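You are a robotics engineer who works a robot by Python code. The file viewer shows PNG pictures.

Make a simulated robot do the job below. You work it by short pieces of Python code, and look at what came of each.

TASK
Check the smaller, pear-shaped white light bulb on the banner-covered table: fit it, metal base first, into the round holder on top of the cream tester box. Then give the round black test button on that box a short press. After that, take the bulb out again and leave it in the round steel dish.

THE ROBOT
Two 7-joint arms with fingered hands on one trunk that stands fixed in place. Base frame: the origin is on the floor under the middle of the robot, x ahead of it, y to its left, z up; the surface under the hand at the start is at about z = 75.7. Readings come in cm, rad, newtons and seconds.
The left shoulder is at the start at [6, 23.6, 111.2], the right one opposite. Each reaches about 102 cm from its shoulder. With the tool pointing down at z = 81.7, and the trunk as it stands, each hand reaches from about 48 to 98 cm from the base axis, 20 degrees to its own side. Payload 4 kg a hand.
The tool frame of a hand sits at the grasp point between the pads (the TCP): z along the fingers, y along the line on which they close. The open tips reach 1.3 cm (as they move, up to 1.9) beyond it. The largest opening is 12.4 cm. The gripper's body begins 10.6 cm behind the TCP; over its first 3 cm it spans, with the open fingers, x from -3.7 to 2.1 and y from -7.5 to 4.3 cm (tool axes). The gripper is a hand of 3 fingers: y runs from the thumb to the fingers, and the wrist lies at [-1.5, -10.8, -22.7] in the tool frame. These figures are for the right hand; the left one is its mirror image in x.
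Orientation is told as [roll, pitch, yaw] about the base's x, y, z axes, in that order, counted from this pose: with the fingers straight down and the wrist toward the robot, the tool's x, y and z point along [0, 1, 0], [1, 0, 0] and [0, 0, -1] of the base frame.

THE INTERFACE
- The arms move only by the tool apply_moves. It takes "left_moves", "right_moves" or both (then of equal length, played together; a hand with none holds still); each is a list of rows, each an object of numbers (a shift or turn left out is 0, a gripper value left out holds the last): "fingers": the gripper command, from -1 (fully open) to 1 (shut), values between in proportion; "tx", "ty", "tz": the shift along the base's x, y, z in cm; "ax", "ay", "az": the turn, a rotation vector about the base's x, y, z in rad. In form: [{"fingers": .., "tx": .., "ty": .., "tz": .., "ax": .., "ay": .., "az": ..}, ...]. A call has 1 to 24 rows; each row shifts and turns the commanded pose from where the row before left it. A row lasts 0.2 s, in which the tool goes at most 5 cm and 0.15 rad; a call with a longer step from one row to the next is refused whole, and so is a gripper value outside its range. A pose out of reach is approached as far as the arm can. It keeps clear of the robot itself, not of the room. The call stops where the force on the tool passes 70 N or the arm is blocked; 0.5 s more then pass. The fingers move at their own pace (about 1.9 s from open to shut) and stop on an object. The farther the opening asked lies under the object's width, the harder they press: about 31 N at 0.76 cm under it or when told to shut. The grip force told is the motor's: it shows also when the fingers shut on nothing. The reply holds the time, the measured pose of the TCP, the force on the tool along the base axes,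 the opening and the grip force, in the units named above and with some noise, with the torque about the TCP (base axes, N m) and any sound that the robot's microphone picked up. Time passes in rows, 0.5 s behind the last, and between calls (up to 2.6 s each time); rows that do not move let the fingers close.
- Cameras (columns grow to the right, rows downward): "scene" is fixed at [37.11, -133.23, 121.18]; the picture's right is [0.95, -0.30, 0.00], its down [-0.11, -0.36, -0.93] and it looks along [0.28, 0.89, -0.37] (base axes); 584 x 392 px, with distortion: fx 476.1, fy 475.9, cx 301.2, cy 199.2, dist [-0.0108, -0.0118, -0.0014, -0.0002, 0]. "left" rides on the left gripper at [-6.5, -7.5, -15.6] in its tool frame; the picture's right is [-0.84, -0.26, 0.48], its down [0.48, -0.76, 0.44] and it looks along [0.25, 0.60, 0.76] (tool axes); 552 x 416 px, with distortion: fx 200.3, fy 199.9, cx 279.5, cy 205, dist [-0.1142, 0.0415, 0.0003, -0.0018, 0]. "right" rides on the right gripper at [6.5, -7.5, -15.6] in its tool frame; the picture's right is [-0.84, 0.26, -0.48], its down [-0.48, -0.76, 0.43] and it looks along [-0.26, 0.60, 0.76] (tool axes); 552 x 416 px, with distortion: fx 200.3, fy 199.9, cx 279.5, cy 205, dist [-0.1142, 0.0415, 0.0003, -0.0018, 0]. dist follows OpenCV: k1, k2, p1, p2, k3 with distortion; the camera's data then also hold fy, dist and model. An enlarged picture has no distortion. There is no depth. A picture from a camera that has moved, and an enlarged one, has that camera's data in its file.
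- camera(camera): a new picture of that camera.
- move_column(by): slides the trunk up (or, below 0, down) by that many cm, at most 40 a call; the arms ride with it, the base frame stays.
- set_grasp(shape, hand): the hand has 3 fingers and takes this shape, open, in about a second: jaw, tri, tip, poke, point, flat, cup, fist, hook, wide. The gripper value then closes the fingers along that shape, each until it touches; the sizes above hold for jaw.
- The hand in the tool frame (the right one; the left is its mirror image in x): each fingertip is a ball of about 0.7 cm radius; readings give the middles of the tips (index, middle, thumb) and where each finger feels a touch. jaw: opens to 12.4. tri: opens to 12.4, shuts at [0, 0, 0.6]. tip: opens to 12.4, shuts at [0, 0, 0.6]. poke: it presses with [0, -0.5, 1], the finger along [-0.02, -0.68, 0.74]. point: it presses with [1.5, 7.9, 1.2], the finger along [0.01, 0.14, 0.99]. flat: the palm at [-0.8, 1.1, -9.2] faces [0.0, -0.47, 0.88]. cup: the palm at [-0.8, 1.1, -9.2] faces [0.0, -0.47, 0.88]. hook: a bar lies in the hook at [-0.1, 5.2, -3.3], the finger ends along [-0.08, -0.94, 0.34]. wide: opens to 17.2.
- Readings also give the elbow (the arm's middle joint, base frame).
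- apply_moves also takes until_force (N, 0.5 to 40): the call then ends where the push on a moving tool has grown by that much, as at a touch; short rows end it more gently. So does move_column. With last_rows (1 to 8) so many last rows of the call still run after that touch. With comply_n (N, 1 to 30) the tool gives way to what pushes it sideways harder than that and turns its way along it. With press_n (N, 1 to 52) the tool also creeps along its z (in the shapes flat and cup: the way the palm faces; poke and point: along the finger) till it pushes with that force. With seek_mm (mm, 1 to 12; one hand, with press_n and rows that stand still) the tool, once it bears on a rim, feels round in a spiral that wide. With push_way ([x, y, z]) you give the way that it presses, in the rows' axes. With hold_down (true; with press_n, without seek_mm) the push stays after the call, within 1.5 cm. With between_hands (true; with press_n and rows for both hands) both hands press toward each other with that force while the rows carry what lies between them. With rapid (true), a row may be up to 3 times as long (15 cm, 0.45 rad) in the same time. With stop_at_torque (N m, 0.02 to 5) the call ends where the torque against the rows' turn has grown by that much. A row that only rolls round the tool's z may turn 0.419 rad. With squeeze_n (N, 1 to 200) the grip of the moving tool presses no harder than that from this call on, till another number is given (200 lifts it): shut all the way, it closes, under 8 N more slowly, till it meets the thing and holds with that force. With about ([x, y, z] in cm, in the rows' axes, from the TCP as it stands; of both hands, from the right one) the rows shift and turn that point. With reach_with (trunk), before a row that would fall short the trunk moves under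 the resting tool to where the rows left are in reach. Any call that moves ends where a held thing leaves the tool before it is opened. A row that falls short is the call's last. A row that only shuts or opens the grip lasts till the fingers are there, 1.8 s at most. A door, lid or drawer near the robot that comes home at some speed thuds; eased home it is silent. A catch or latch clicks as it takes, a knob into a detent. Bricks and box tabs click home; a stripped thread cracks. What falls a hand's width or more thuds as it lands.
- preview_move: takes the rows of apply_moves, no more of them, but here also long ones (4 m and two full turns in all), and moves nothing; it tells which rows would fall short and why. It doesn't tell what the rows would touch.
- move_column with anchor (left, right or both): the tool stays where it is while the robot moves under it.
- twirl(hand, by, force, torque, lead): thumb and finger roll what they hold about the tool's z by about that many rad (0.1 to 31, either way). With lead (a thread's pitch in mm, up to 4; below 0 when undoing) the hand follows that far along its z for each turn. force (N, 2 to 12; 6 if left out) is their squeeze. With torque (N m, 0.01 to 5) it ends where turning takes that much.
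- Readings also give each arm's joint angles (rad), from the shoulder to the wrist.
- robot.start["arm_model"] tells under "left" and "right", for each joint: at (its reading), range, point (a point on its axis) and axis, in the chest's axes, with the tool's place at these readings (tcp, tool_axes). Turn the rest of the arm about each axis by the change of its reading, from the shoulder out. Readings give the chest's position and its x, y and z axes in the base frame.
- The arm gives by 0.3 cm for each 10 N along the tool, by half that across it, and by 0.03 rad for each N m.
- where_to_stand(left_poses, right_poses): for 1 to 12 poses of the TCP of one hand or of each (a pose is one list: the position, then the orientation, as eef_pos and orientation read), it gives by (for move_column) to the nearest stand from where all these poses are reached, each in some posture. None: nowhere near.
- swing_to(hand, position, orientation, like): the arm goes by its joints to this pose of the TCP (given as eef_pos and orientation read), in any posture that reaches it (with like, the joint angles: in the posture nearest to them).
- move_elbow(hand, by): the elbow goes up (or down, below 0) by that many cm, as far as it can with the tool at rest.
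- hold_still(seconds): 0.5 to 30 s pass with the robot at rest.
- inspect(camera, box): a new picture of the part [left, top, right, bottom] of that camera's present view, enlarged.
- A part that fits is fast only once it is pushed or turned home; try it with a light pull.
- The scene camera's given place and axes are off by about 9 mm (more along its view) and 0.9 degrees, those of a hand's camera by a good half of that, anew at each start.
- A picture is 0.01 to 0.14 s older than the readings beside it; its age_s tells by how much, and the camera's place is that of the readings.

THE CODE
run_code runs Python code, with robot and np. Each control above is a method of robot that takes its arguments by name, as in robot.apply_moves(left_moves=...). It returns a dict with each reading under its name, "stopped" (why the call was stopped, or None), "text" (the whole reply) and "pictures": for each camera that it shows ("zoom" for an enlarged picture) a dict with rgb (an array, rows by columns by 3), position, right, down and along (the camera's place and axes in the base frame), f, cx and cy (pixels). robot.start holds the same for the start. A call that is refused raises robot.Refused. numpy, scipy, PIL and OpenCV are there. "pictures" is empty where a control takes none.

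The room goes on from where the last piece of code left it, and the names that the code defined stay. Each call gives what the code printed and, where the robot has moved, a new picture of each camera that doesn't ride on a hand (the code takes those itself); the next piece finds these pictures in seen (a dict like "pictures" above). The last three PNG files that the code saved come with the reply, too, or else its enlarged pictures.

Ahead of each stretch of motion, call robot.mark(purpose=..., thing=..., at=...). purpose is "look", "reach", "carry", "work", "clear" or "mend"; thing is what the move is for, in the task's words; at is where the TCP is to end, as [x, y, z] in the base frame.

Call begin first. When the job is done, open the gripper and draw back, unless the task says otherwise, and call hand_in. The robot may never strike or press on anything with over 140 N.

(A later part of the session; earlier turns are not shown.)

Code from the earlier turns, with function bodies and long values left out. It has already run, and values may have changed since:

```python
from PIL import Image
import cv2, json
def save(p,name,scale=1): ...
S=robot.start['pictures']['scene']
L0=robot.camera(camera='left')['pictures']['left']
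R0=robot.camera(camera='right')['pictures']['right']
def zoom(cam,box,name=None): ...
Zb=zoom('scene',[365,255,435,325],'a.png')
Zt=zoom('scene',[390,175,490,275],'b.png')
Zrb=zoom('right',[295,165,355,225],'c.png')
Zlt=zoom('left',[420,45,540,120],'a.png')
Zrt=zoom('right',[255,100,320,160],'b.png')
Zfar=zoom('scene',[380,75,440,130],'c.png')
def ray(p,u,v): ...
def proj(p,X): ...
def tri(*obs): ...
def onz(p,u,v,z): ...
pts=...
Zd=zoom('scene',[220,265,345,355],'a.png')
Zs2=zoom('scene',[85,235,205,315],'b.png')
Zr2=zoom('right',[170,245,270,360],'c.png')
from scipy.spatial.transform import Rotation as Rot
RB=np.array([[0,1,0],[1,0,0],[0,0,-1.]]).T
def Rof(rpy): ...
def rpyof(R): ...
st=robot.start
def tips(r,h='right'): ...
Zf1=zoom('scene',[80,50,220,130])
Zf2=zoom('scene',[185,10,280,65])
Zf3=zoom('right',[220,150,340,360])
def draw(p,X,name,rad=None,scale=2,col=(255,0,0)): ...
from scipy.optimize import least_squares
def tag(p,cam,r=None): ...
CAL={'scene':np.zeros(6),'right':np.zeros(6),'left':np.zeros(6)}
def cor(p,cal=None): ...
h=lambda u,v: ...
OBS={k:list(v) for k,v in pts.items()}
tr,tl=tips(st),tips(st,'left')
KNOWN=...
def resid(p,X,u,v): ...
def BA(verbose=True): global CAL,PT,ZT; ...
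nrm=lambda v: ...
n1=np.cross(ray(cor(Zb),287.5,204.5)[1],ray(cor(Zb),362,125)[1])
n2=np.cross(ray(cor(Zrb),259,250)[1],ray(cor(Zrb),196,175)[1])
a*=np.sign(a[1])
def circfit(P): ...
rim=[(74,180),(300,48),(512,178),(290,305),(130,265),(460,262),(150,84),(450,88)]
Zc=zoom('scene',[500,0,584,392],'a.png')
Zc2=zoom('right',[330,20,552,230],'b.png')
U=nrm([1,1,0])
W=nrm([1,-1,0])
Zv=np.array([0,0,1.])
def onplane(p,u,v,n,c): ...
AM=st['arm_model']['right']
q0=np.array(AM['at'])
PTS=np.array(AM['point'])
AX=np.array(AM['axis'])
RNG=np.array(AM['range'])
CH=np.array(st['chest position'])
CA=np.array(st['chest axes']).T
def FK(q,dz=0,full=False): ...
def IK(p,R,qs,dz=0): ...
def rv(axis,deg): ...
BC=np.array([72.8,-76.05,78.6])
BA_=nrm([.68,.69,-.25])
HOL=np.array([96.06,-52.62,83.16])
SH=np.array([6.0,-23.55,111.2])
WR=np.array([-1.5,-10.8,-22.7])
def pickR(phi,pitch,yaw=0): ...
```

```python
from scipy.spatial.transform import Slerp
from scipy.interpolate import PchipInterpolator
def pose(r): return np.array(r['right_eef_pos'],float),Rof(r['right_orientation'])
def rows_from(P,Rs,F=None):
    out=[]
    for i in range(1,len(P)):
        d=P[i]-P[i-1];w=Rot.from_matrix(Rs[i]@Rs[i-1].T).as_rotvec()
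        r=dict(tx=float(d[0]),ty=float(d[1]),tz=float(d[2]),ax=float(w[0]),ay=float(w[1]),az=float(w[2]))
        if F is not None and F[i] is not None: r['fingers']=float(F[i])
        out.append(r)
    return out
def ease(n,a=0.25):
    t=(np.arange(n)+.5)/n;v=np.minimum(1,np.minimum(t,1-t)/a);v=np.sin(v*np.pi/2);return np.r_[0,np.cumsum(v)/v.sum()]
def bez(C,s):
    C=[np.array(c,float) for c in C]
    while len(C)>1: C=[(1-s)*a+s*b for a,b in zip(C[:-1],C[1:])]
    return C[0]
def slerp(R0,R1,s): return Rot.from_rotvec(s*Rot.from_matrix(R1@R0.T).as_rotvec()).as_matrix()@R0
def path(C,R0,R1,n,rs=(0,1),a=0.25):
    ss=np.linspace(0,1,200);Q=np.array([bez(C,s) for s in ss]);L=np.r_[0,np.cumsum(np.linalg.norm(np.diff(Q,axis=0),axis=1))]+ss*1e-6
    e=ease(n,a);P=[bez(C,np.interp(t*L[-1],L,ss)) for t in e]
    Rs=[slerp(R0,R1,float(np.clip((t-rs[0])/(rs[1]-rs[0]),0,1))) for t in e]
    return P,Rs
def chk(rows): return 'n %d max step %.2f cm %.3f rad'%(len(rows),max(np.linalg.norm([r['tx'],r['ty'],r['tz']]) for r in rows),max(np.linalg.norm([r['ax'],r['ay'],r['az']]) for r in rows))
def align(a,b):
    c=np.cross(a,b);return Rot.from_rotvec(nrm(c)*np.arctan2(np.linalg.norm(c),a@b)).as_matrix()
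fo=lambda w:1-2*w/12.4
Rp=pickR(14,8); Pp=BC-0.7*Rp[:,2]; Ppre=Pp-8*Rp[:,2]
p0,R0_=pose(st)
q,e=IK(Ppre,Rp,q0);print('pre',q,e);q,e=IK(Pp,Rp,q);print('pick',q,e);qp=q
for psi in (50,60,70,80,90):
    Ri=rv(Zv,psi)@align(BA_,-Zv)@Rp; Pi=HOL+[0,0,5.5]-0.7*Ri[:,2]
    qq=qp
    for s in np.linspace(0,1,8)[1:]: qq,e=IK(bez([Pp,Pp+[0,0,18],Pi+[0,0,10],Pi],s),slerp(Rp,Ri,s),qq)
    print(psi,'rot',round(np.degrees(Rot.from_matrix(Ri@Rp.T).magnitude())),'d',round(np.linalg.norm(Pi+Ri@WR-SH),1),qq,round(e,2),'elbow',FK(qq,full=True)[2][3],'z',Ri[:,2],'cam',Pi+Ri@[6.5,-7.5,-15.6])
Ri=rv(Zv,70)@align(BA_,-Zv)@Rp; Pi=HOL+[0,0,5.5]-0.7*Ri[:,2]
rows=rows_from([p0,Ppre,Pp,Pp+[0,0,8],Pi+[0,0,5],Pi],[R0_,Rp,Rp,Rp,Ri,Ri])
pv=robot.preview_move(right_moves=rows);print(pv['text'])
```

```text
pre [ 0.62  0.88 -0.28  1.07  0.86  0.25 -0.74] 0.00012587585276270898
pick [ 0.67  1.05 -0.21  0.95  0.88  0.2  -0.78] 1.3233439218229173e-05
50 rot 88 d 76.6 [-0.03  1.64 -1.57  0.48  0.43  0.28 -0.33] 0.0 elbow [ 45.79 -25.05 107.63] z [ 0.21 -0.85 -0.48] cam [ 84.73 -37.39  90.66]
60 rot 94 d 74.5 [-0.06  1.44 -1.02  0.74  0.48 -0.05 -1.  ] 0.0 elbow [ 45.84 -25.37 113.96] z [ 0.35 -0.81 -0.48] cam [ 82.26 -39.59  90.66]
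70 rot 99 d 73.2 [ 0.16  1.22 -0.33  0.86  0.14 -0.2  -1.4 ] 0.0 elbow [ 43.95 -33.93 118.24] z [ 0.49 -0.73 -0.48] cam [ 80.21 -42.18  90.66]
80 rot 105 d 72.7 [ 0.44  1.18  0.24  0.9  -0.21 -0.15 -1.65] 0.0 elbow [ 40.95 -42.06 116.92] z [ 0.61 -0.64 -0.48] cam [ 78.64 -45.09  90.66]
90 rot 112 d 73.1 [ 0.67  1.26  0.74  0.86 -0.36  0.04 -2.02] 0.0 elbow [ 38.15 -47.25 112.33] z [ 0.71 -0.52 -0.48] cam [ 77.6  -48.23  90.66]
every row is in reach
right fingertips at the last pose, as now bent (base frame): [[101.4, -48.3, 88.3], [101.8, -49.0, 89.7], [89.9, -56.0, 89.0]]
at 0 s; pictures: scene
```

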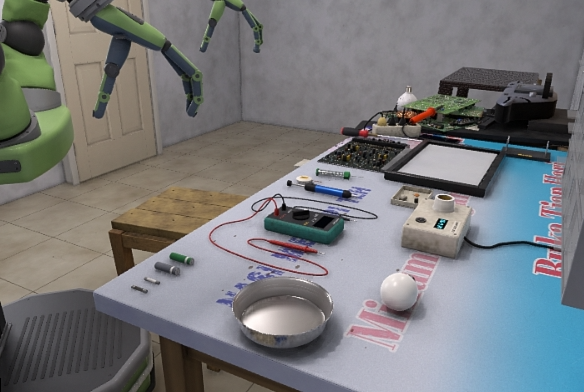

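```python
P,Rs=path([p0,Ppre-12*Rp[:,2],Ppre],R0_,Rp,14,rs=(0,0.9))
F=[None]+list(np.linspace(-1,fo(9.0),9)[1:])+[fo(9.0)]*6
rows=rows_from(P,Rs,F);print(chk(rows))
print(robot.preview_move(right_moves=rows)['text'])
robot.mark(purpose='reach',thing='smaller pear-shaped white light bulb',at=[float(x) for x in Pp])
r=robot.apply_moves(right_moves=rows);print(r['text']);print(Ppre,rpyof(Rp),r['pictures'].keys())
r1=r
c=robot.camera(camera='right');print(c.keys(),c.get('t'));R1=tag(c['pictures']['right'],'right',r1);save(R1,'a.png',2)
```

```text
n 14 max step 4.00 cm 0.076 rad
every row is in reach
right fingertips at the last pose, as now bent (base frame): [[76.1, -80.7, 87.8], [75.0, -82.0, 87.4], [65.5, -72.0, 86.0]]
t: 4.1
left_eef_pos: [59.66, -4.52, 110.2]
left_orientation: [0.003, 0.002, 0.0]
left_contact_force: [0.5, -0.2, 0.7]
left_wrist_torque: [0.02, 0.0, -0.02]
left_grip_width: 12.38
left_grip_force: 0.0
left_shape: jaw
left_fingertips: [[-0.83, 6.95, 0.54], [0.86, 6.88, 0.51], [0.09, -6.93, 0.21]]
left_joint angles: [-0.756, 0.513, -0.143, 1.773, -0.935, 0.705, 1.216]
left_elbow: [23.14, 20.26, 147.22]
right_eef_pos: [70.25, -76.55, 87.3]
right_orientation: [0.244, -0.137, -0.75]
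right_contact_force: [-0.6, 0.6, 1.0]
right_wrist_torque: [0.01, 0.02, -0.02]
right_grip_width: 9.05
right_grip_force: 0.1
right_shape: jaw
right_fingertips: [[0.79, 5.14, 0.51], [-0.87, 5.24, 0.49], [-0.01, -5.34, 0.42]]
right_joint angles: [0.564, 0.869, -0.384, 1.117, 1.072, 0.278, -0.892]
right_elbow: [32.71, -49.01, 126.38]
right joints allow a turn about the tool's z of: [1.396, -1.047]
trunk travel left (down, up): [-47.5, 11.5]
chest position: [0.32, -0.21, 111.3]
chest axes: [[1.0, 0.0, -0.0021], [0.0, 1.0, 0.0016], [0.0021, -0.0016, 1.0]]
[ 70.54 -76.8   86.97] [ 0.24 -0.14 -0.75] dict_keys([])
dict_keys(['stopped', 'text', 'taken', 'pictures']) None
at 4 s; pictures: scene, a.png
```

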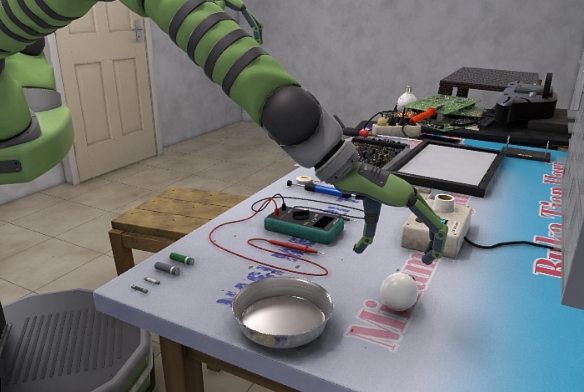

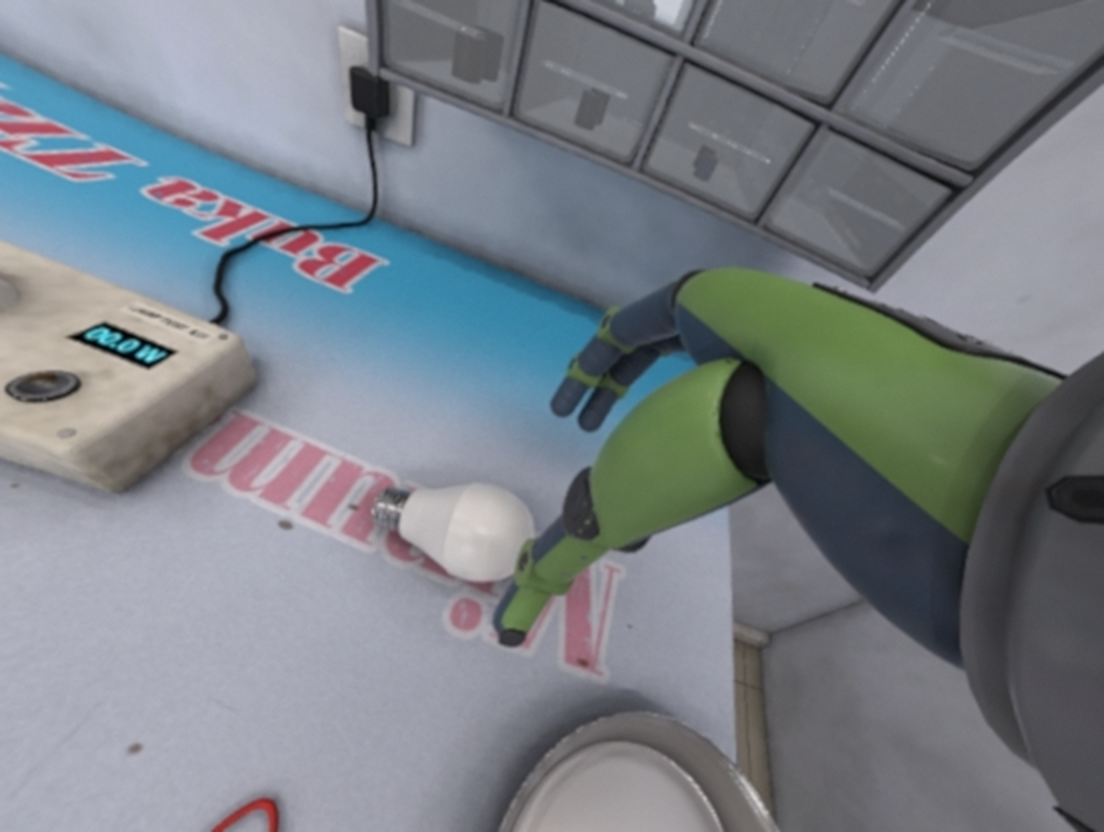

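```python
print(c['text'],c['taken']); print(R1['position'], np.array(r1['right_eef_pos'])+Rof(r1['right_orientation'])@[6.5,-7.5,-15.6])
Z1b=tag(zoom('right',[175,222,280,302],'a.png'),'right',r1)
Z1t=tag(zoom('right',[0,130,140,260],'b.png'),'right',r1)
Z1s=tag(zoom('scene',[345,205,460,315]),'scene')
draw(cor(Z1s),tips(r1),'c.png',0.7)
print(proj(cor(Z1b),[BC,BC+7.8*BA_]),proj(cor(Z1t),[PT['button'],PT['sFR'],PT['sBR'],PT['T_sp']]))
```

```text
taken 
[ 64.91 -68.08 102.71] [ 64.87 -68.07 102.83]
[[370.08 215.24]
 [ 89.75 140.7 ]] [[127.08 200.4 ]
 [158.91 276.12]
 [404.84 124.23]
 [ 91.65 356.46]]
at 4 s; pictures: a.png, b.png, c.png
```

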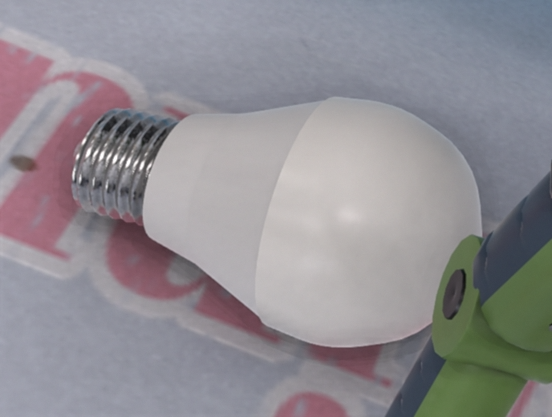

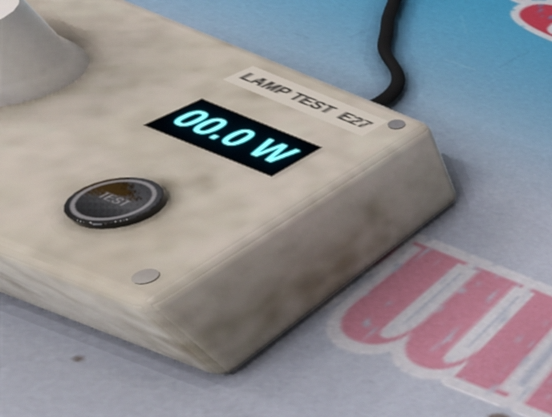

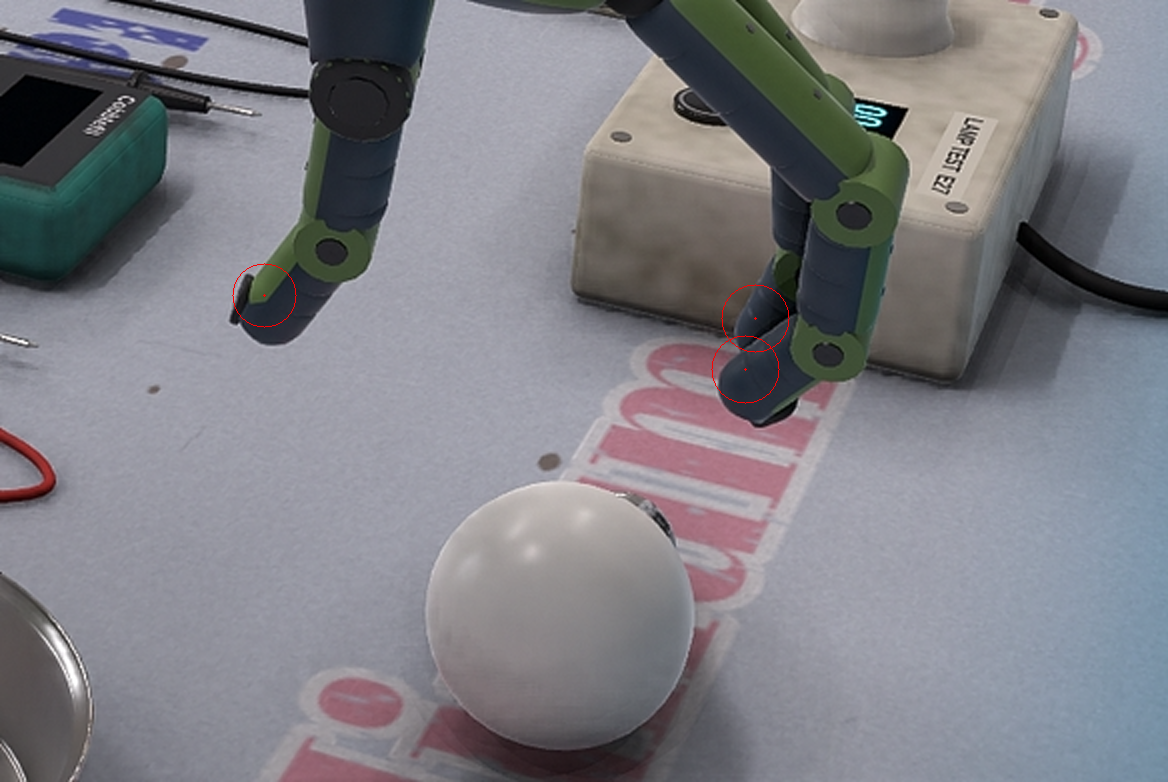

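```python
def camR(p): return np.array([p['right'],p['down'],p['along']]).T
def orth(M): u,s,vt=np.linalg.svd(M);return u@vt
pS,RS=pose(st)
print('mount from start',RS.T@(R0['position']-pS),'\n',np.round(RS.T@camR(R0),4).tolist())
for i in range(4):
    cc=robot.camera(camera='right')['pictures']['right'];print(cc['position'],np.round(cc['along'],4).tolist())
p1,Rt1=pose(r1)
print('mount now',Rt1.T@(R1['position']-p1),'\n',np.round(Rt1.T@camR(R1),4).tolist())
def intool(p,uv,pT,RT,x):
    X=onplane(cor(p),*h(*uv),RT[:,0],pT@RT[:,0]+x);return RT.T@(X-pT)
print('open thumb',[intool(Zf1,uv,pS,RS,x) for uv,x in [((163,588),0),((202,448),-.8),((270,228),-1.1)]])
print('open middle',[intool(Zf1,uv,pS,RS,x) for uv,x in [((931,577),-.9),((992,472),-1.6),((979,275),-1.7)]])
Z1f=tag(zoom('scene',[345,190,460,275]),'scene');draw(cor(Z1f),tips(r1),'a.png',0.7)
Z1g=tag(zoom('right',[230,150,350,330]),'right',r1);draw(cor(Z1g),tips(r1),'b.png',0.7)
print('9cm thumb',[intool(Z1s,uv,p1,Rt1,x) for uv,x in [((273,312),0),((333,252),-.8),((357,100),-1.1)]])
print('9cm middle',[intool(Z1s,uv,p1,Rt1,x) for uv,x in [((752,385),-.9),((828,353),-1.6),((853,214),-1.7)]])
```

```text
mount from start [  6.45  -7.63 -15.57] 
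 [[-0.8367, -0.4841, -0.2561], [0.2561, -0.7592, 0.5984], [-0.4841, 0.435, 0.7592]]
[ 64.91 -68.08 102.71] [0.4679, -0.5254, -0.7106]
[ 64.91 -68.08 102.71] [0.4679, -0.5254, -0.7106]
[ 64.91 -68.08 102.71] [0.4679, -0.5254, -0.7106]
[ 64.91 -68.08 102.71] [0.4679, -0.5254, -0.7106]
mount now [  6.49  -7.49 -15.48] 
 [[-0.8367, -0.4838, -0.2567], [0.2565, -0.7602, 0.5969], [-0.4839, 0.4336, 0.7601]]
open thumb [array([ 0.  , -6.89,  0.15]), array([-0.8 , -5.82, -2.51]), array([-1.1 , -4.15, -6.38])]
open middle [array([-0.9 ,  6.91,  0.48]), array([-1.6 ,  8.13, -1.61]), array([-1.7 ,  8.13, -5.29])]
9cm thumb [array([-0.  , -5.21,  0.89]), array([-0.8 , -3.23, -1.63]), array([-1.1 , -2.01, -5.92])]
9cm middle [array([-0.9 ,  5.36,  0.88]), array([-1.6 ,  7.1 , -0.76]), array([-1.7 ,  7.81, -4.39])]
at 4 s; pictures: a.png, b.png
```

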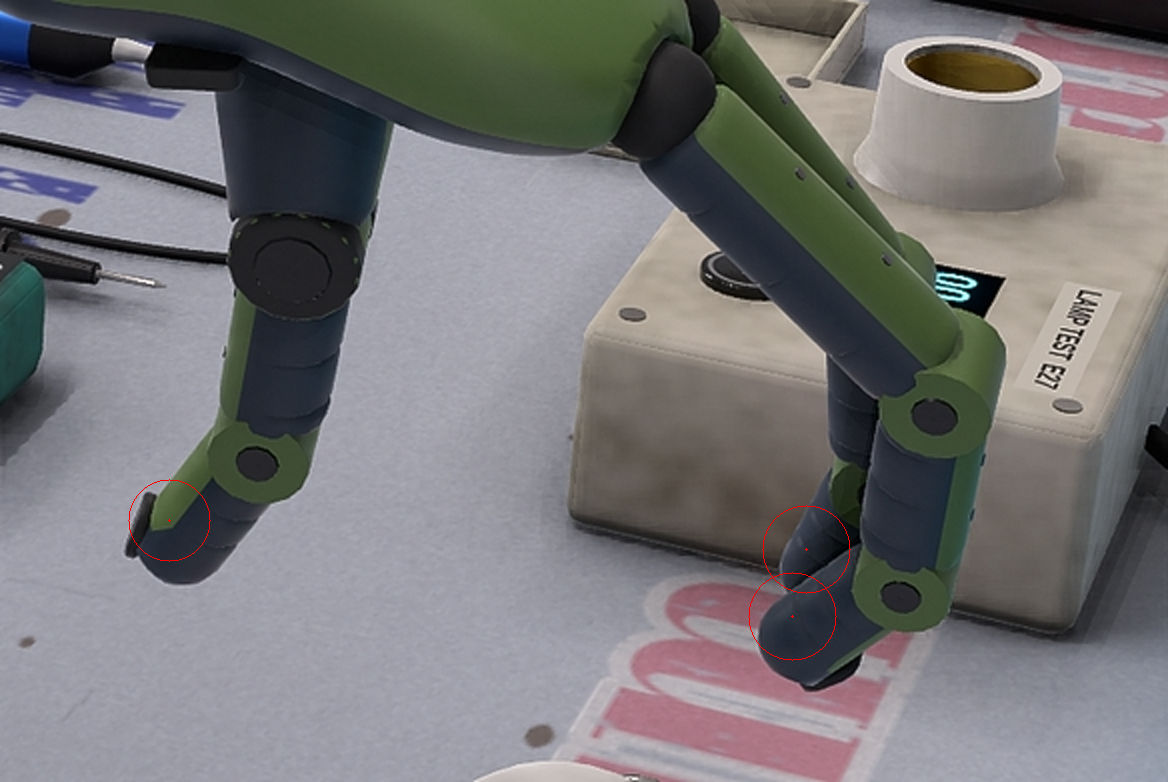

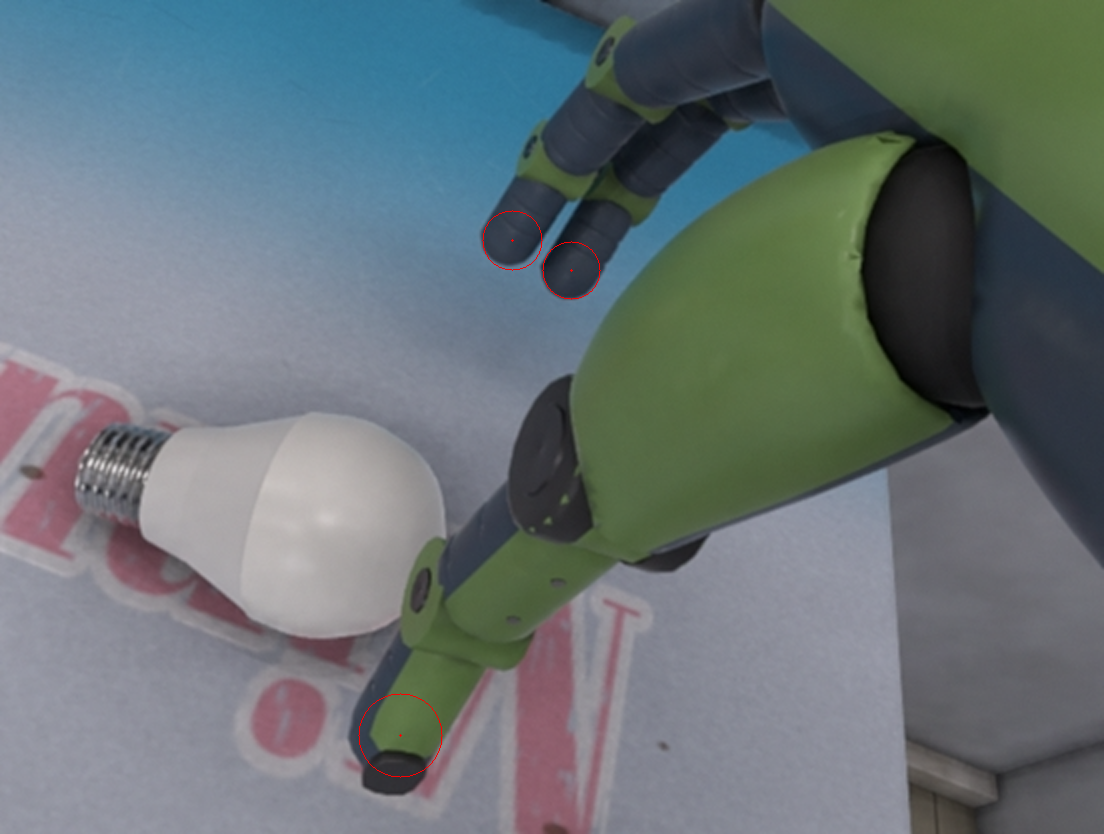

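```python
OBS['button'].append((Z1t,116,199));OBS['sFR'].append((Z1t,146,276));OBS['sBR'].append((Z1t,396,125));OBS['T_sp'].append((Z1t,77,358))
OBS['T_dot'].append((Z1g,*h(287,718)));OBS['T_st5']=[(Z1b,23,162),(Zb,279,84)]
OBS['T_st6']=[(Z1s,*h(153,389)),(R1,*h(135,748))]
t1=tips(r1)
KNOWN+=[(Z1f,t1[2],*h(182,542),.15),(Z1f,t1[1],*h(800,637),.15),(Z1g,t1[0],*h(511,235),.12),(Z1g,t1[1],*h(571,270),.12),(Z1g,t1[2],*h(393,730),.2)]
BA()
# sphere from outline points
def fit_sphere(obs,x0,rfix=None):
    def f(x):
        return [np.linalg.norm(resid(cor(p),x[:3],u,v)[0])-(rfix or x[3]) for p,u,v in obs]+([x[3]-rfix] if rfix else [])
    s=least_squares(f,x0);return s.x,np.abs(s.fun).max()
ob=[(Zb,182.5,204),(Zb,287,99),(Zb,287,310),(Zb,392.5,205),(Zb,213,130),(Zb,213,279),(Zb,362,279),
(Z1b,360,98),(Z1b,420,118),(Z1b,465,163),(Z1b,482,215),(Z1b,410,335),(Z1b,350,347),(Z1b,300,339)]
print(fit_sphere(ob,[*BC,3]))
```

```text
cost 211.42894782040912 table 75.9378800290583
scene [0.69 0.65 0.23] [-0.72 -0.01 -0.33]
right [-0.14 -0.12  0.18] [ 0.51 -0.52 -0.21]
left [ 0.09  0.25 -0.03] [-0.12 -0.03 -0.36]
holder [ 96.08 -52.36  82.84] [0.02, 0.1, 0.13]
button [ 88.07 -56.25  80.51] [0.09, 0.12, 0.14, 0.17]
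sFL [ 95.34 -46.59  80.28] [0.02, 0.06, 0.14]
sFR [ 84.65 -57.15  80.29] [0.09, 0.17, 0.24, 0.17]
sBR [ 91.17 -63.65  80.28] [0.08, 0.14, 0.23, 0.19]
sBL [101.81 -53.22  80.28] [0.05, 0.08]
fuseD [ 32.83 -59.02  76.35] [0.01, 0.03]
fuseW [ 34.97 -56.94  76.36] [0.02, 0.05]
T_st1 [ 60.87 -59.12  75.93] [0.14, 0.25]
T_st2 [ 52.48 -56.75  75.93] [0.09, 0.13]
T_st3 [ 50.56 -60.61  75.93] [0.06, 0.1]
T_st4 [ 46.34 -62.93  75.94] [0.03, 0.06]
T_dot [ 68.94 -73.64  75.92] [0.32, 0.01, 0.28]
T_sp [ 85.26 -53.41  75.93] [0.45, 0.18, 0.13]
T_st5 [ 77.59 -68.01  75.99] [1.11, 1.13]
T_st6 [ 69.85 -58.88  75.93] [0.28, 0.2]
[0.33, 0.26, 0.14, 0.1, 0.05, 0.09, 0.3, 0.33, 0.32, 0.05, 0.07, 0.09]
(array([ 72.66, -75.81,  78.5 ,   2.98]), np.float64(0.11217102737911633))
at 4 s; pictures: none, as the robot has not moved
```

```python
OBS['T_st5']=[(R1,*h(286,525)),(Zb,279,84)]
BA();print(fit_sphere(ob,[*BC,3]))
```

```text
cost 9.222290483692728 table 75.6896563506954
scene [ 0.44  1.05 -0.14] [-0.67 -0.62 -0.39]
right [-0.3  -0.05  0.27] [0.15 0.21 0.05]
left [ 0.15  0.29 -0.18] [-0.31 -0.05 -0.32]
holder [ 96.1  -52.27  83.28] [0.01, 0.05, 0.07]
button [ 88.15 -56.28  80.9 ] [0.01, 0.01, 0.01, 0.01]
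sFL [ 95.42 -46.5   80.71] [0.02, 0.06, 0.06]
sFR [ 84.7  -57.2   80.71] [0.04, 0.05, 0.03, 0.02]
sBR [ 91.18 -63.67  80.71] [0.03, 0.04, 0.02, 0.05]
sBL [101.91 -53.05  80.71] [0.0, 0.0]
fuseD [ 33.14 -58.66  76.03] [0.01, 0.03]
fuseW [ 35.28 -56.59  76.07] [0.01, 0.03]
T_st1 [ 61.22 -58.66  75.69] [0.01, 0.02]
T_st2 [ 52.81 -56.34  75.69] [0.02, 0.06]
T_st3 [ 50.87 -60.21  75.69] [0.01, 0.03]
T_st4 [ 46.64 -62.55  75.69] [0.01, 0.02]
T_dot [ 69.24 -73.41  75.69] [0.02, 0.04, 0.03]
T_sp [ 85.91 -53.37  75.69] [0.04, 0.07, 0.03]
T_st5 [ 78.7  -65.06  75.69] [0.01, 0.02]
T_st6 [ 70.21 -58.57  75.69] [0.04, 0.05]
[0.09, 0.1, 0.07, 0.18, 0.02, 0.05, 0.15, 0.16, 0.09, 0.11, 0.02, 0.09]
(array([ 72.76, -75.73,  78.78,   2.95]), np.float64(0.10169362059409792))
at 4 s; pictures: none, as the robot has not moved
```

```python
def azel(az,el): az,el=np.radians([az,el]);return np.array([np.cos(az)*np.cos(el),np.sin(az)*np.cos(el),np.sin(el)])
def rayaxis(p,u,v,C,a):
    o,d=ray(cor(p),u,v);n=nrm(np.cross(d,a));dist=(o-C)@n
    s=np.linalg.lstsq(np.c_[a,-d],o-C,rcond=None)[0][0];return round(float(s),2),round(float(dist),2)
BC=np.array([72.76,-75.73,78.75])
up=[(330,97),(280,106),(240,113),(195,114),(180,119),(160,115),(140,111),(120,109)]
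lo=[(262,321),(220,283),(185,257),(152,240),(143,226),(128,221),(108,216),(88,210)]
for az,el in ((45,-14.5),(43,-14.5),(41,-14.5)):
    a=azel(az,el);print(az,el,[rayaxis(Z1b,u,v,BC,a) for u,v in up],'\n   ',[rayaxis(Z1b,u,v,BC,a) for u,v in lo])
def ring(C,a,s,r,n=48):
    e1=nrm(np.cross(a,[0.1,0.2,1] if abs(a[2])<.9 else [1,0,0]));e2=np.cross(a,e1);t=np.linspace(0,2*np.pi,n)
    return C+s*a+r*(np.outer(np.cos(t),e1)+np.outer(np.sin(t),e2))
def overlay(p,curves,name,scale=2):
    im=cv2.resize(np.ascontiguousarray(p['rgb']).astype(np.uint8),None,fx=scale,fy=scale,interpolation=cv2.INTER_CUBIC)
    for cv_,col in curves:
        uv=(proj(cor(p),cv_)+.5)*scale-.5;cv2.polylines(im,[np.round(uv*16).astype(np.int32)],False,col,1,cv2.LINE_AA,4)
    Image.fromarray(im).save(name)
def sil(p,C,r):
    d=C-cor(p)['position'];D=np.linalg.norm(d);return ring(C,d/D,-r*r/D,r*np.sqrt(1-r*r/D/D))
PROF=[(1.5,2.7),(4.7,1.6),(6.7,1.3)]
def bulbcurves(p,C,a): return [(sil(p,C,2.97),(255,0,0))]+[(ring(C,a,s,r),(0,255,0)) for s,r in PROF]
a=azel(45,-14.5)
overlay(Z1b,bulbcurves(Z1b,BC,a),'a.png');overlay(Zb,bulbcurves(Zb,BC,a),'b.png')
```

```text
45 -14.5 [(1.64, 2.7), (2.87, 2.17), (3.86, 1.74), (5.03, 1.43), (5.38, 1.21), (5.94, 1.18), (6.5, 1.15), (7.05, 1.07)] 
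    [(1.49, -2.82), (2.83, -2.28), (3.92, -1.93), (4.9, -1.77), (5.27, -1.52), (5.69, -1.5), (6.24, -1.52), (6.81, -1.51)]
43 -14.5 [(1.74, 2.65), (2.96, 2.08), (3.95, 1.63), (5.11, 1.28), (5.46, 1.05), (6.03, 1.0), (6.6, 0.95), (7.15, 0.85)] 
    [(1.39, -2.86), (2.76, -2.36), (3.87, -2.06), (4.86, -1.92), (5.24, -1.68), (5.67, -1.68), (6.22, -1.71), (6.79, -1.72)]
41 -14.5 [(1.83, 2.6), (3.05, 2.0), (4.03, 1.51), (5.2, 1.13), (5.54, 0.89), (6.11, 0.82), (6.68, 0.75), (7.24, 0.64)] 
    [(1.29, -2.9), (2.68, -2.45), (3.81, -2.18), (4.81, -2.08), (5.2, -1.85), (5.63, -1.86), (6.19, -1.91), (6.76, -1.94)]
at 4 s; pictures: a.png, b.png
```

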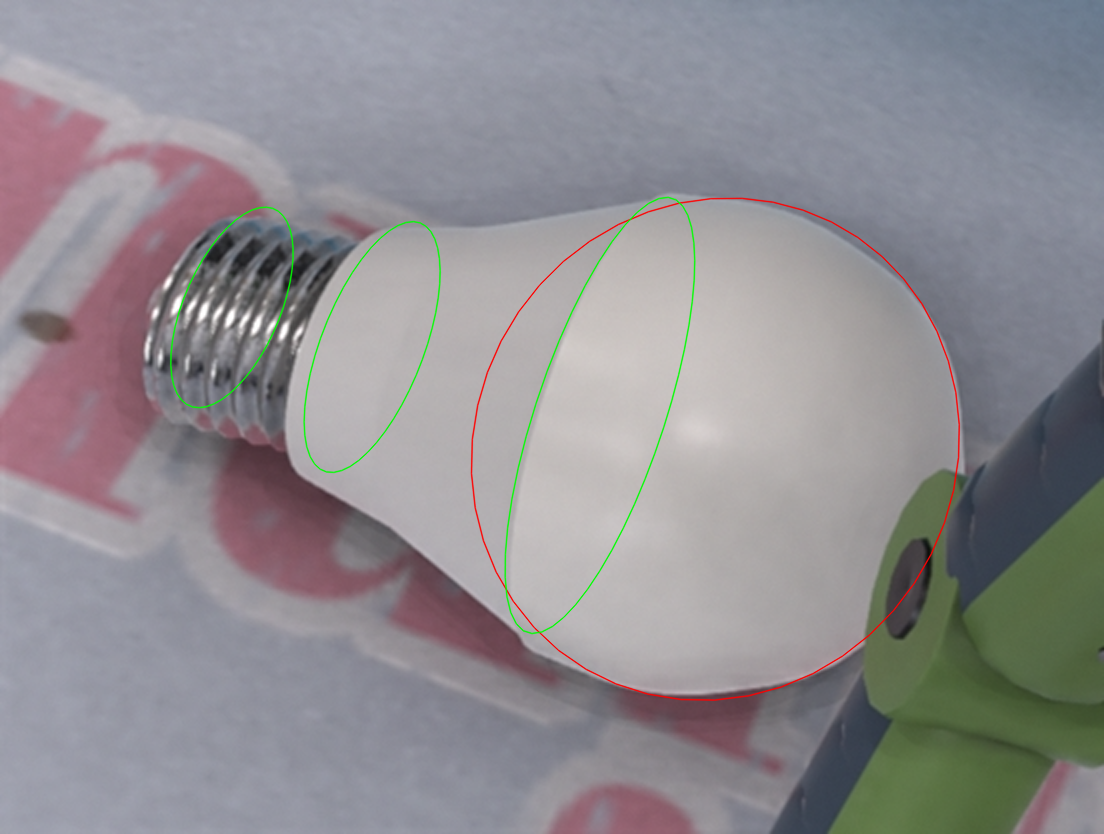

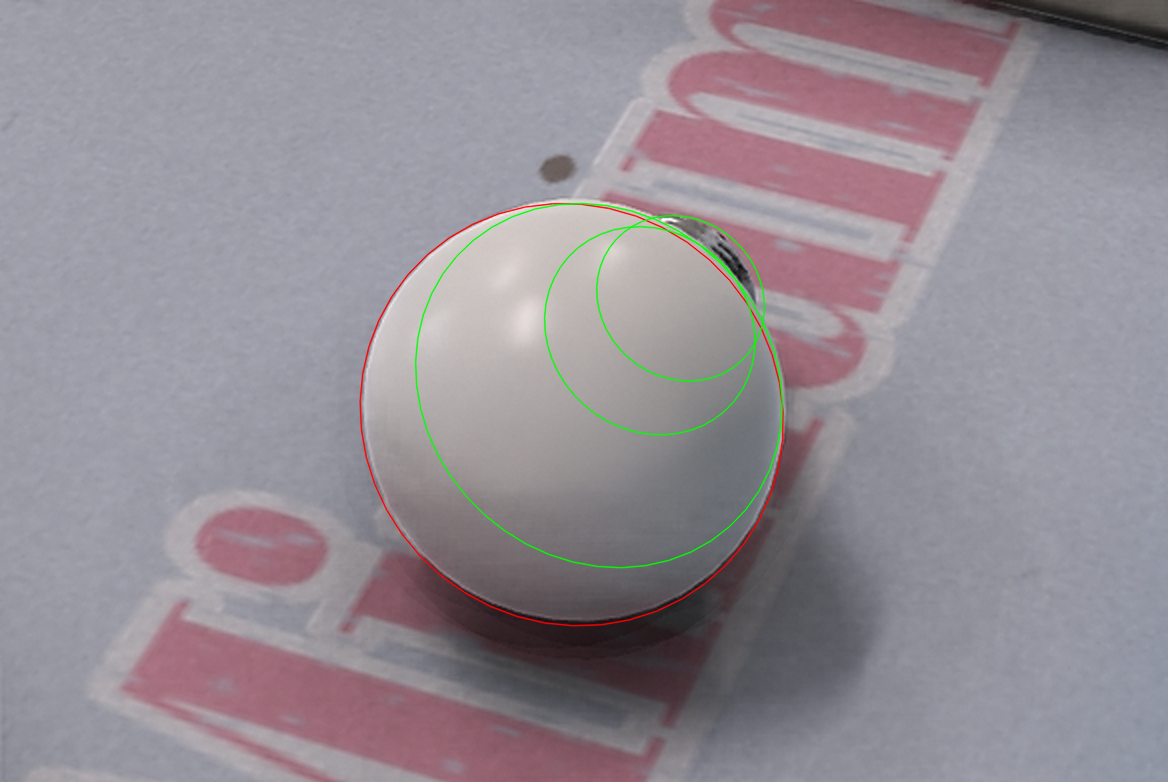

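```python
BA_=azel(46.5,-13.5); PROF=[(1.55,2.76),(5.0,1.6),(7.1,1.32)]
Rp=pickR(14,2,1.5); Pp=BC+0.2*BA_-Rp@np.array([0,1.0,-0.6])
print('target',Pp,'tips',Pp+np.array([[.8,5.7,.5],[-.9,5.7,.5],[0,-5.8,.4]])@Rp.T)
p,R=pose(r1); p=(p+Ppre)/2
P,Rs=path([p,Pp-4*Rp[:,2],Pp],R,Rp,7,rs=(0,0.6),a=0.35)
rows=rows_from(P,Rs,[None]+[fo(10.0)]*7);print(chk(rows))
def show(r,h='right'):
    print('t',r['t'],'stopped',r['stopped']);print('\n'.join(l for l in r['text'].split('\n') if not l.startswith(('left_','t:','trunk','chest axes'))))
r2=robot.apply_moves(right_moves=rows,until_force=8);show(r2)
R2=tag(robot.camera(camera='right')['pictures']['right'],'right',r2)
Z2s=tag(zoom('scene',[350,235,450,325]),'scene');draw(cor(Z2s),tips(r2),'a.png',0.7)
Z2b=tag(zoom('right',[160,150,340,330]),'right',r2);overlay(Z2b,bulbcurves(Z2b,BC,BA_),'b.png')
p,R=pose(r2);print('bulb in tool',R.T@(BC-p))
```

```text
target [ 72.28 -74.82  78.08] tips [[ 77.06 -78.06  78.02]
 [ 75.95 -79.28  77.61]
 [ 68.12 -70.8   77.46]]
n 7 max step 1.79 cm 0.031 rad
t 8.4 stopped None
right_eef_pos: [72.44, -74.95, 78.13]
right_orientation: [0.244, -0.036, -0.748]
right_contact_force: [-0.8, 0.3, 0.4]
right_wrist_torque: [0.01, 0.0, 0.01]
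right_grip_width: 9.78
right_grip_force: 0.1
right_shape: jaw
right_fingertips: [[0.85, 5.7, 0.47], [-0.94, 5.68, 0.44], [0.03, -5.8, 0.45]]
right_joint angles: [0.536, 1.108, -0.531, 0.901, 1.037, 0.38, -0.677]
right_elbow: [36.86, -48.11, 117.93]
right joints allow a turn about the tool's z of: [1.047, -0.698]
chest position: [0.26, -0.21, 111.11]
bulb in tool [-0.2   0.79 -0.66]
at 8 s; pictures: scene, a.png, b.png
```

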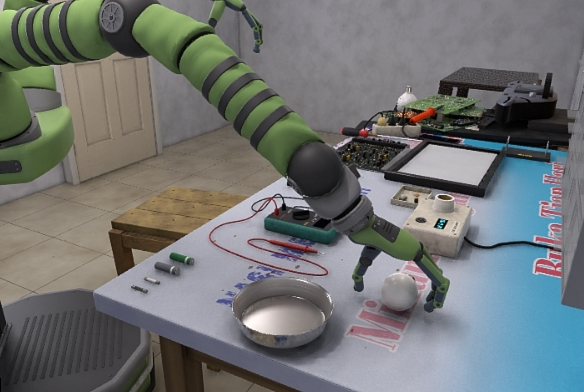

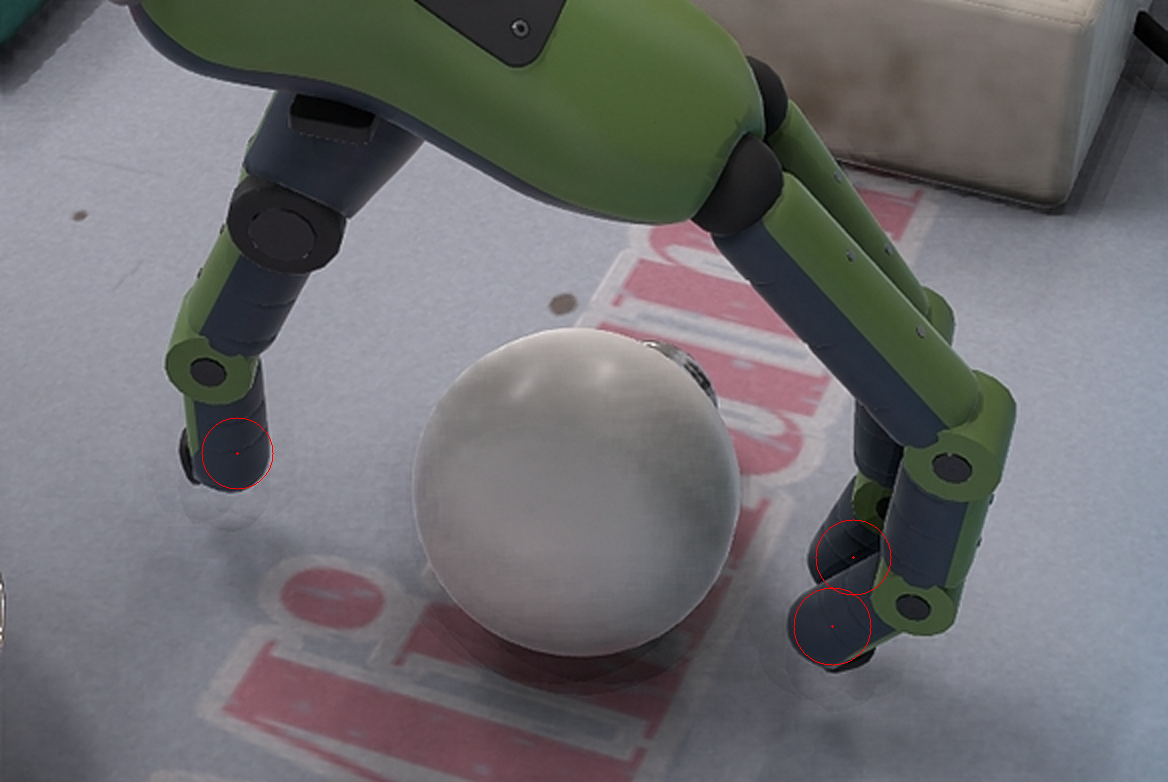

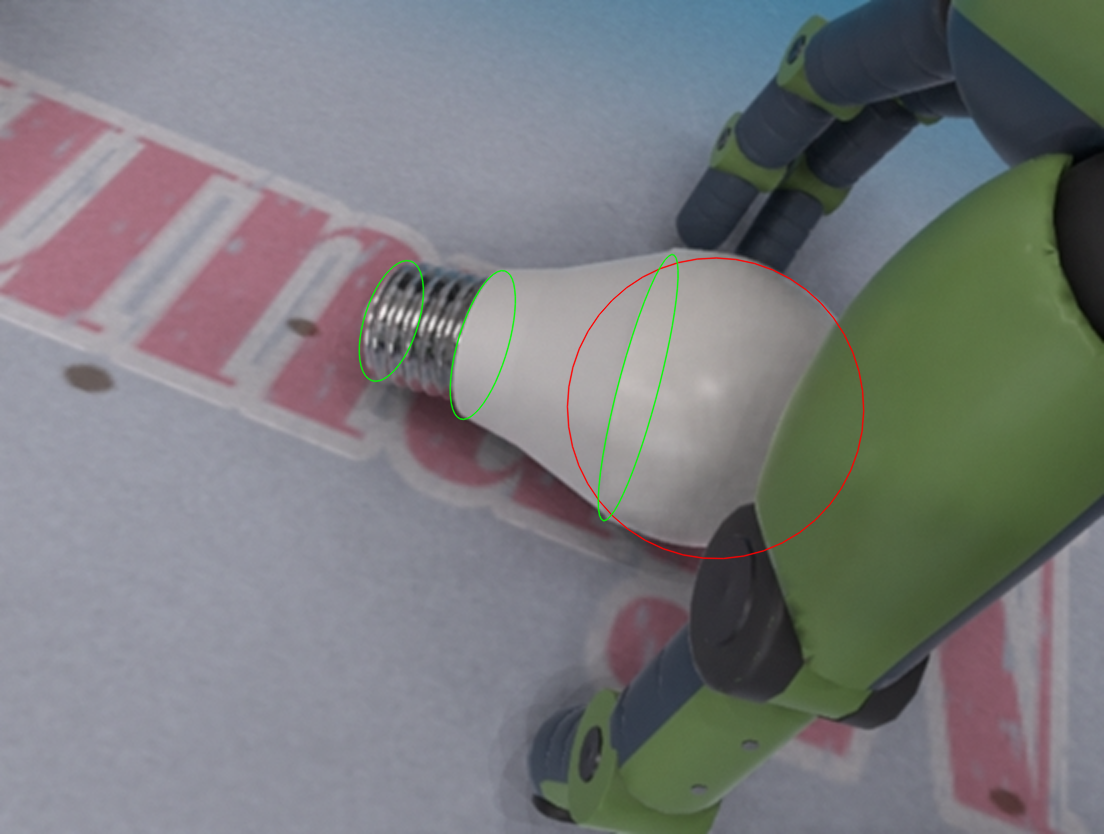

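```python
r3=robot.apply_moves(right_moves=[dict(fingers=1.0),dict()],squeeze_n=10);show(r3)
Z3s=tag(zoom('scene',[350,235,450,325]),'scene');overlay(Z3s,bulbcurves(Z3s,BC,BA_),'a.png')
Z3b=tag(zoom('right',[160,150,340,330]),'right',r3);overlay(Z3b,bulbcurves(Z3b,BC,BA_),'b.png')
```

```text
t 10.6 stopped None
right_eef_pos: [72.42, -74.92, 78.13]
right_orientation: [0.244, -0.036, -0.748]
right_contact_force: [0.2, -0.4, -0.6]
right_mean force: [0.13, 0.04, 0.09]
right_wrist_torque: [0.0, 0.01, -0.02]
right_grip_width: 6.57
right_grip_force: 10.1
right_shape: jaw
right_fingertips: [[0.83, 3.85, 0.42], [-0.84, 3.69, 0.49], [-0.08, -4.15, 0.66]]
right_touch: [[0.73, 3.5, 0.36], [-0.64, 3.28, 0.38], [0.44, -1.95, -1.42]]
right_joint angles: [0.536, 1.108, -0.529, 0.901, 1.038, 0.38, -0.679]
right_elbow: [36.9, -48.09, 117.8]
right joints allow a turn about the tool's z of: [1.047, -0.698]
chest position: [0.26, -0.21, 111.11]
at 11 s; pictures: scene, a.png, b.png
```

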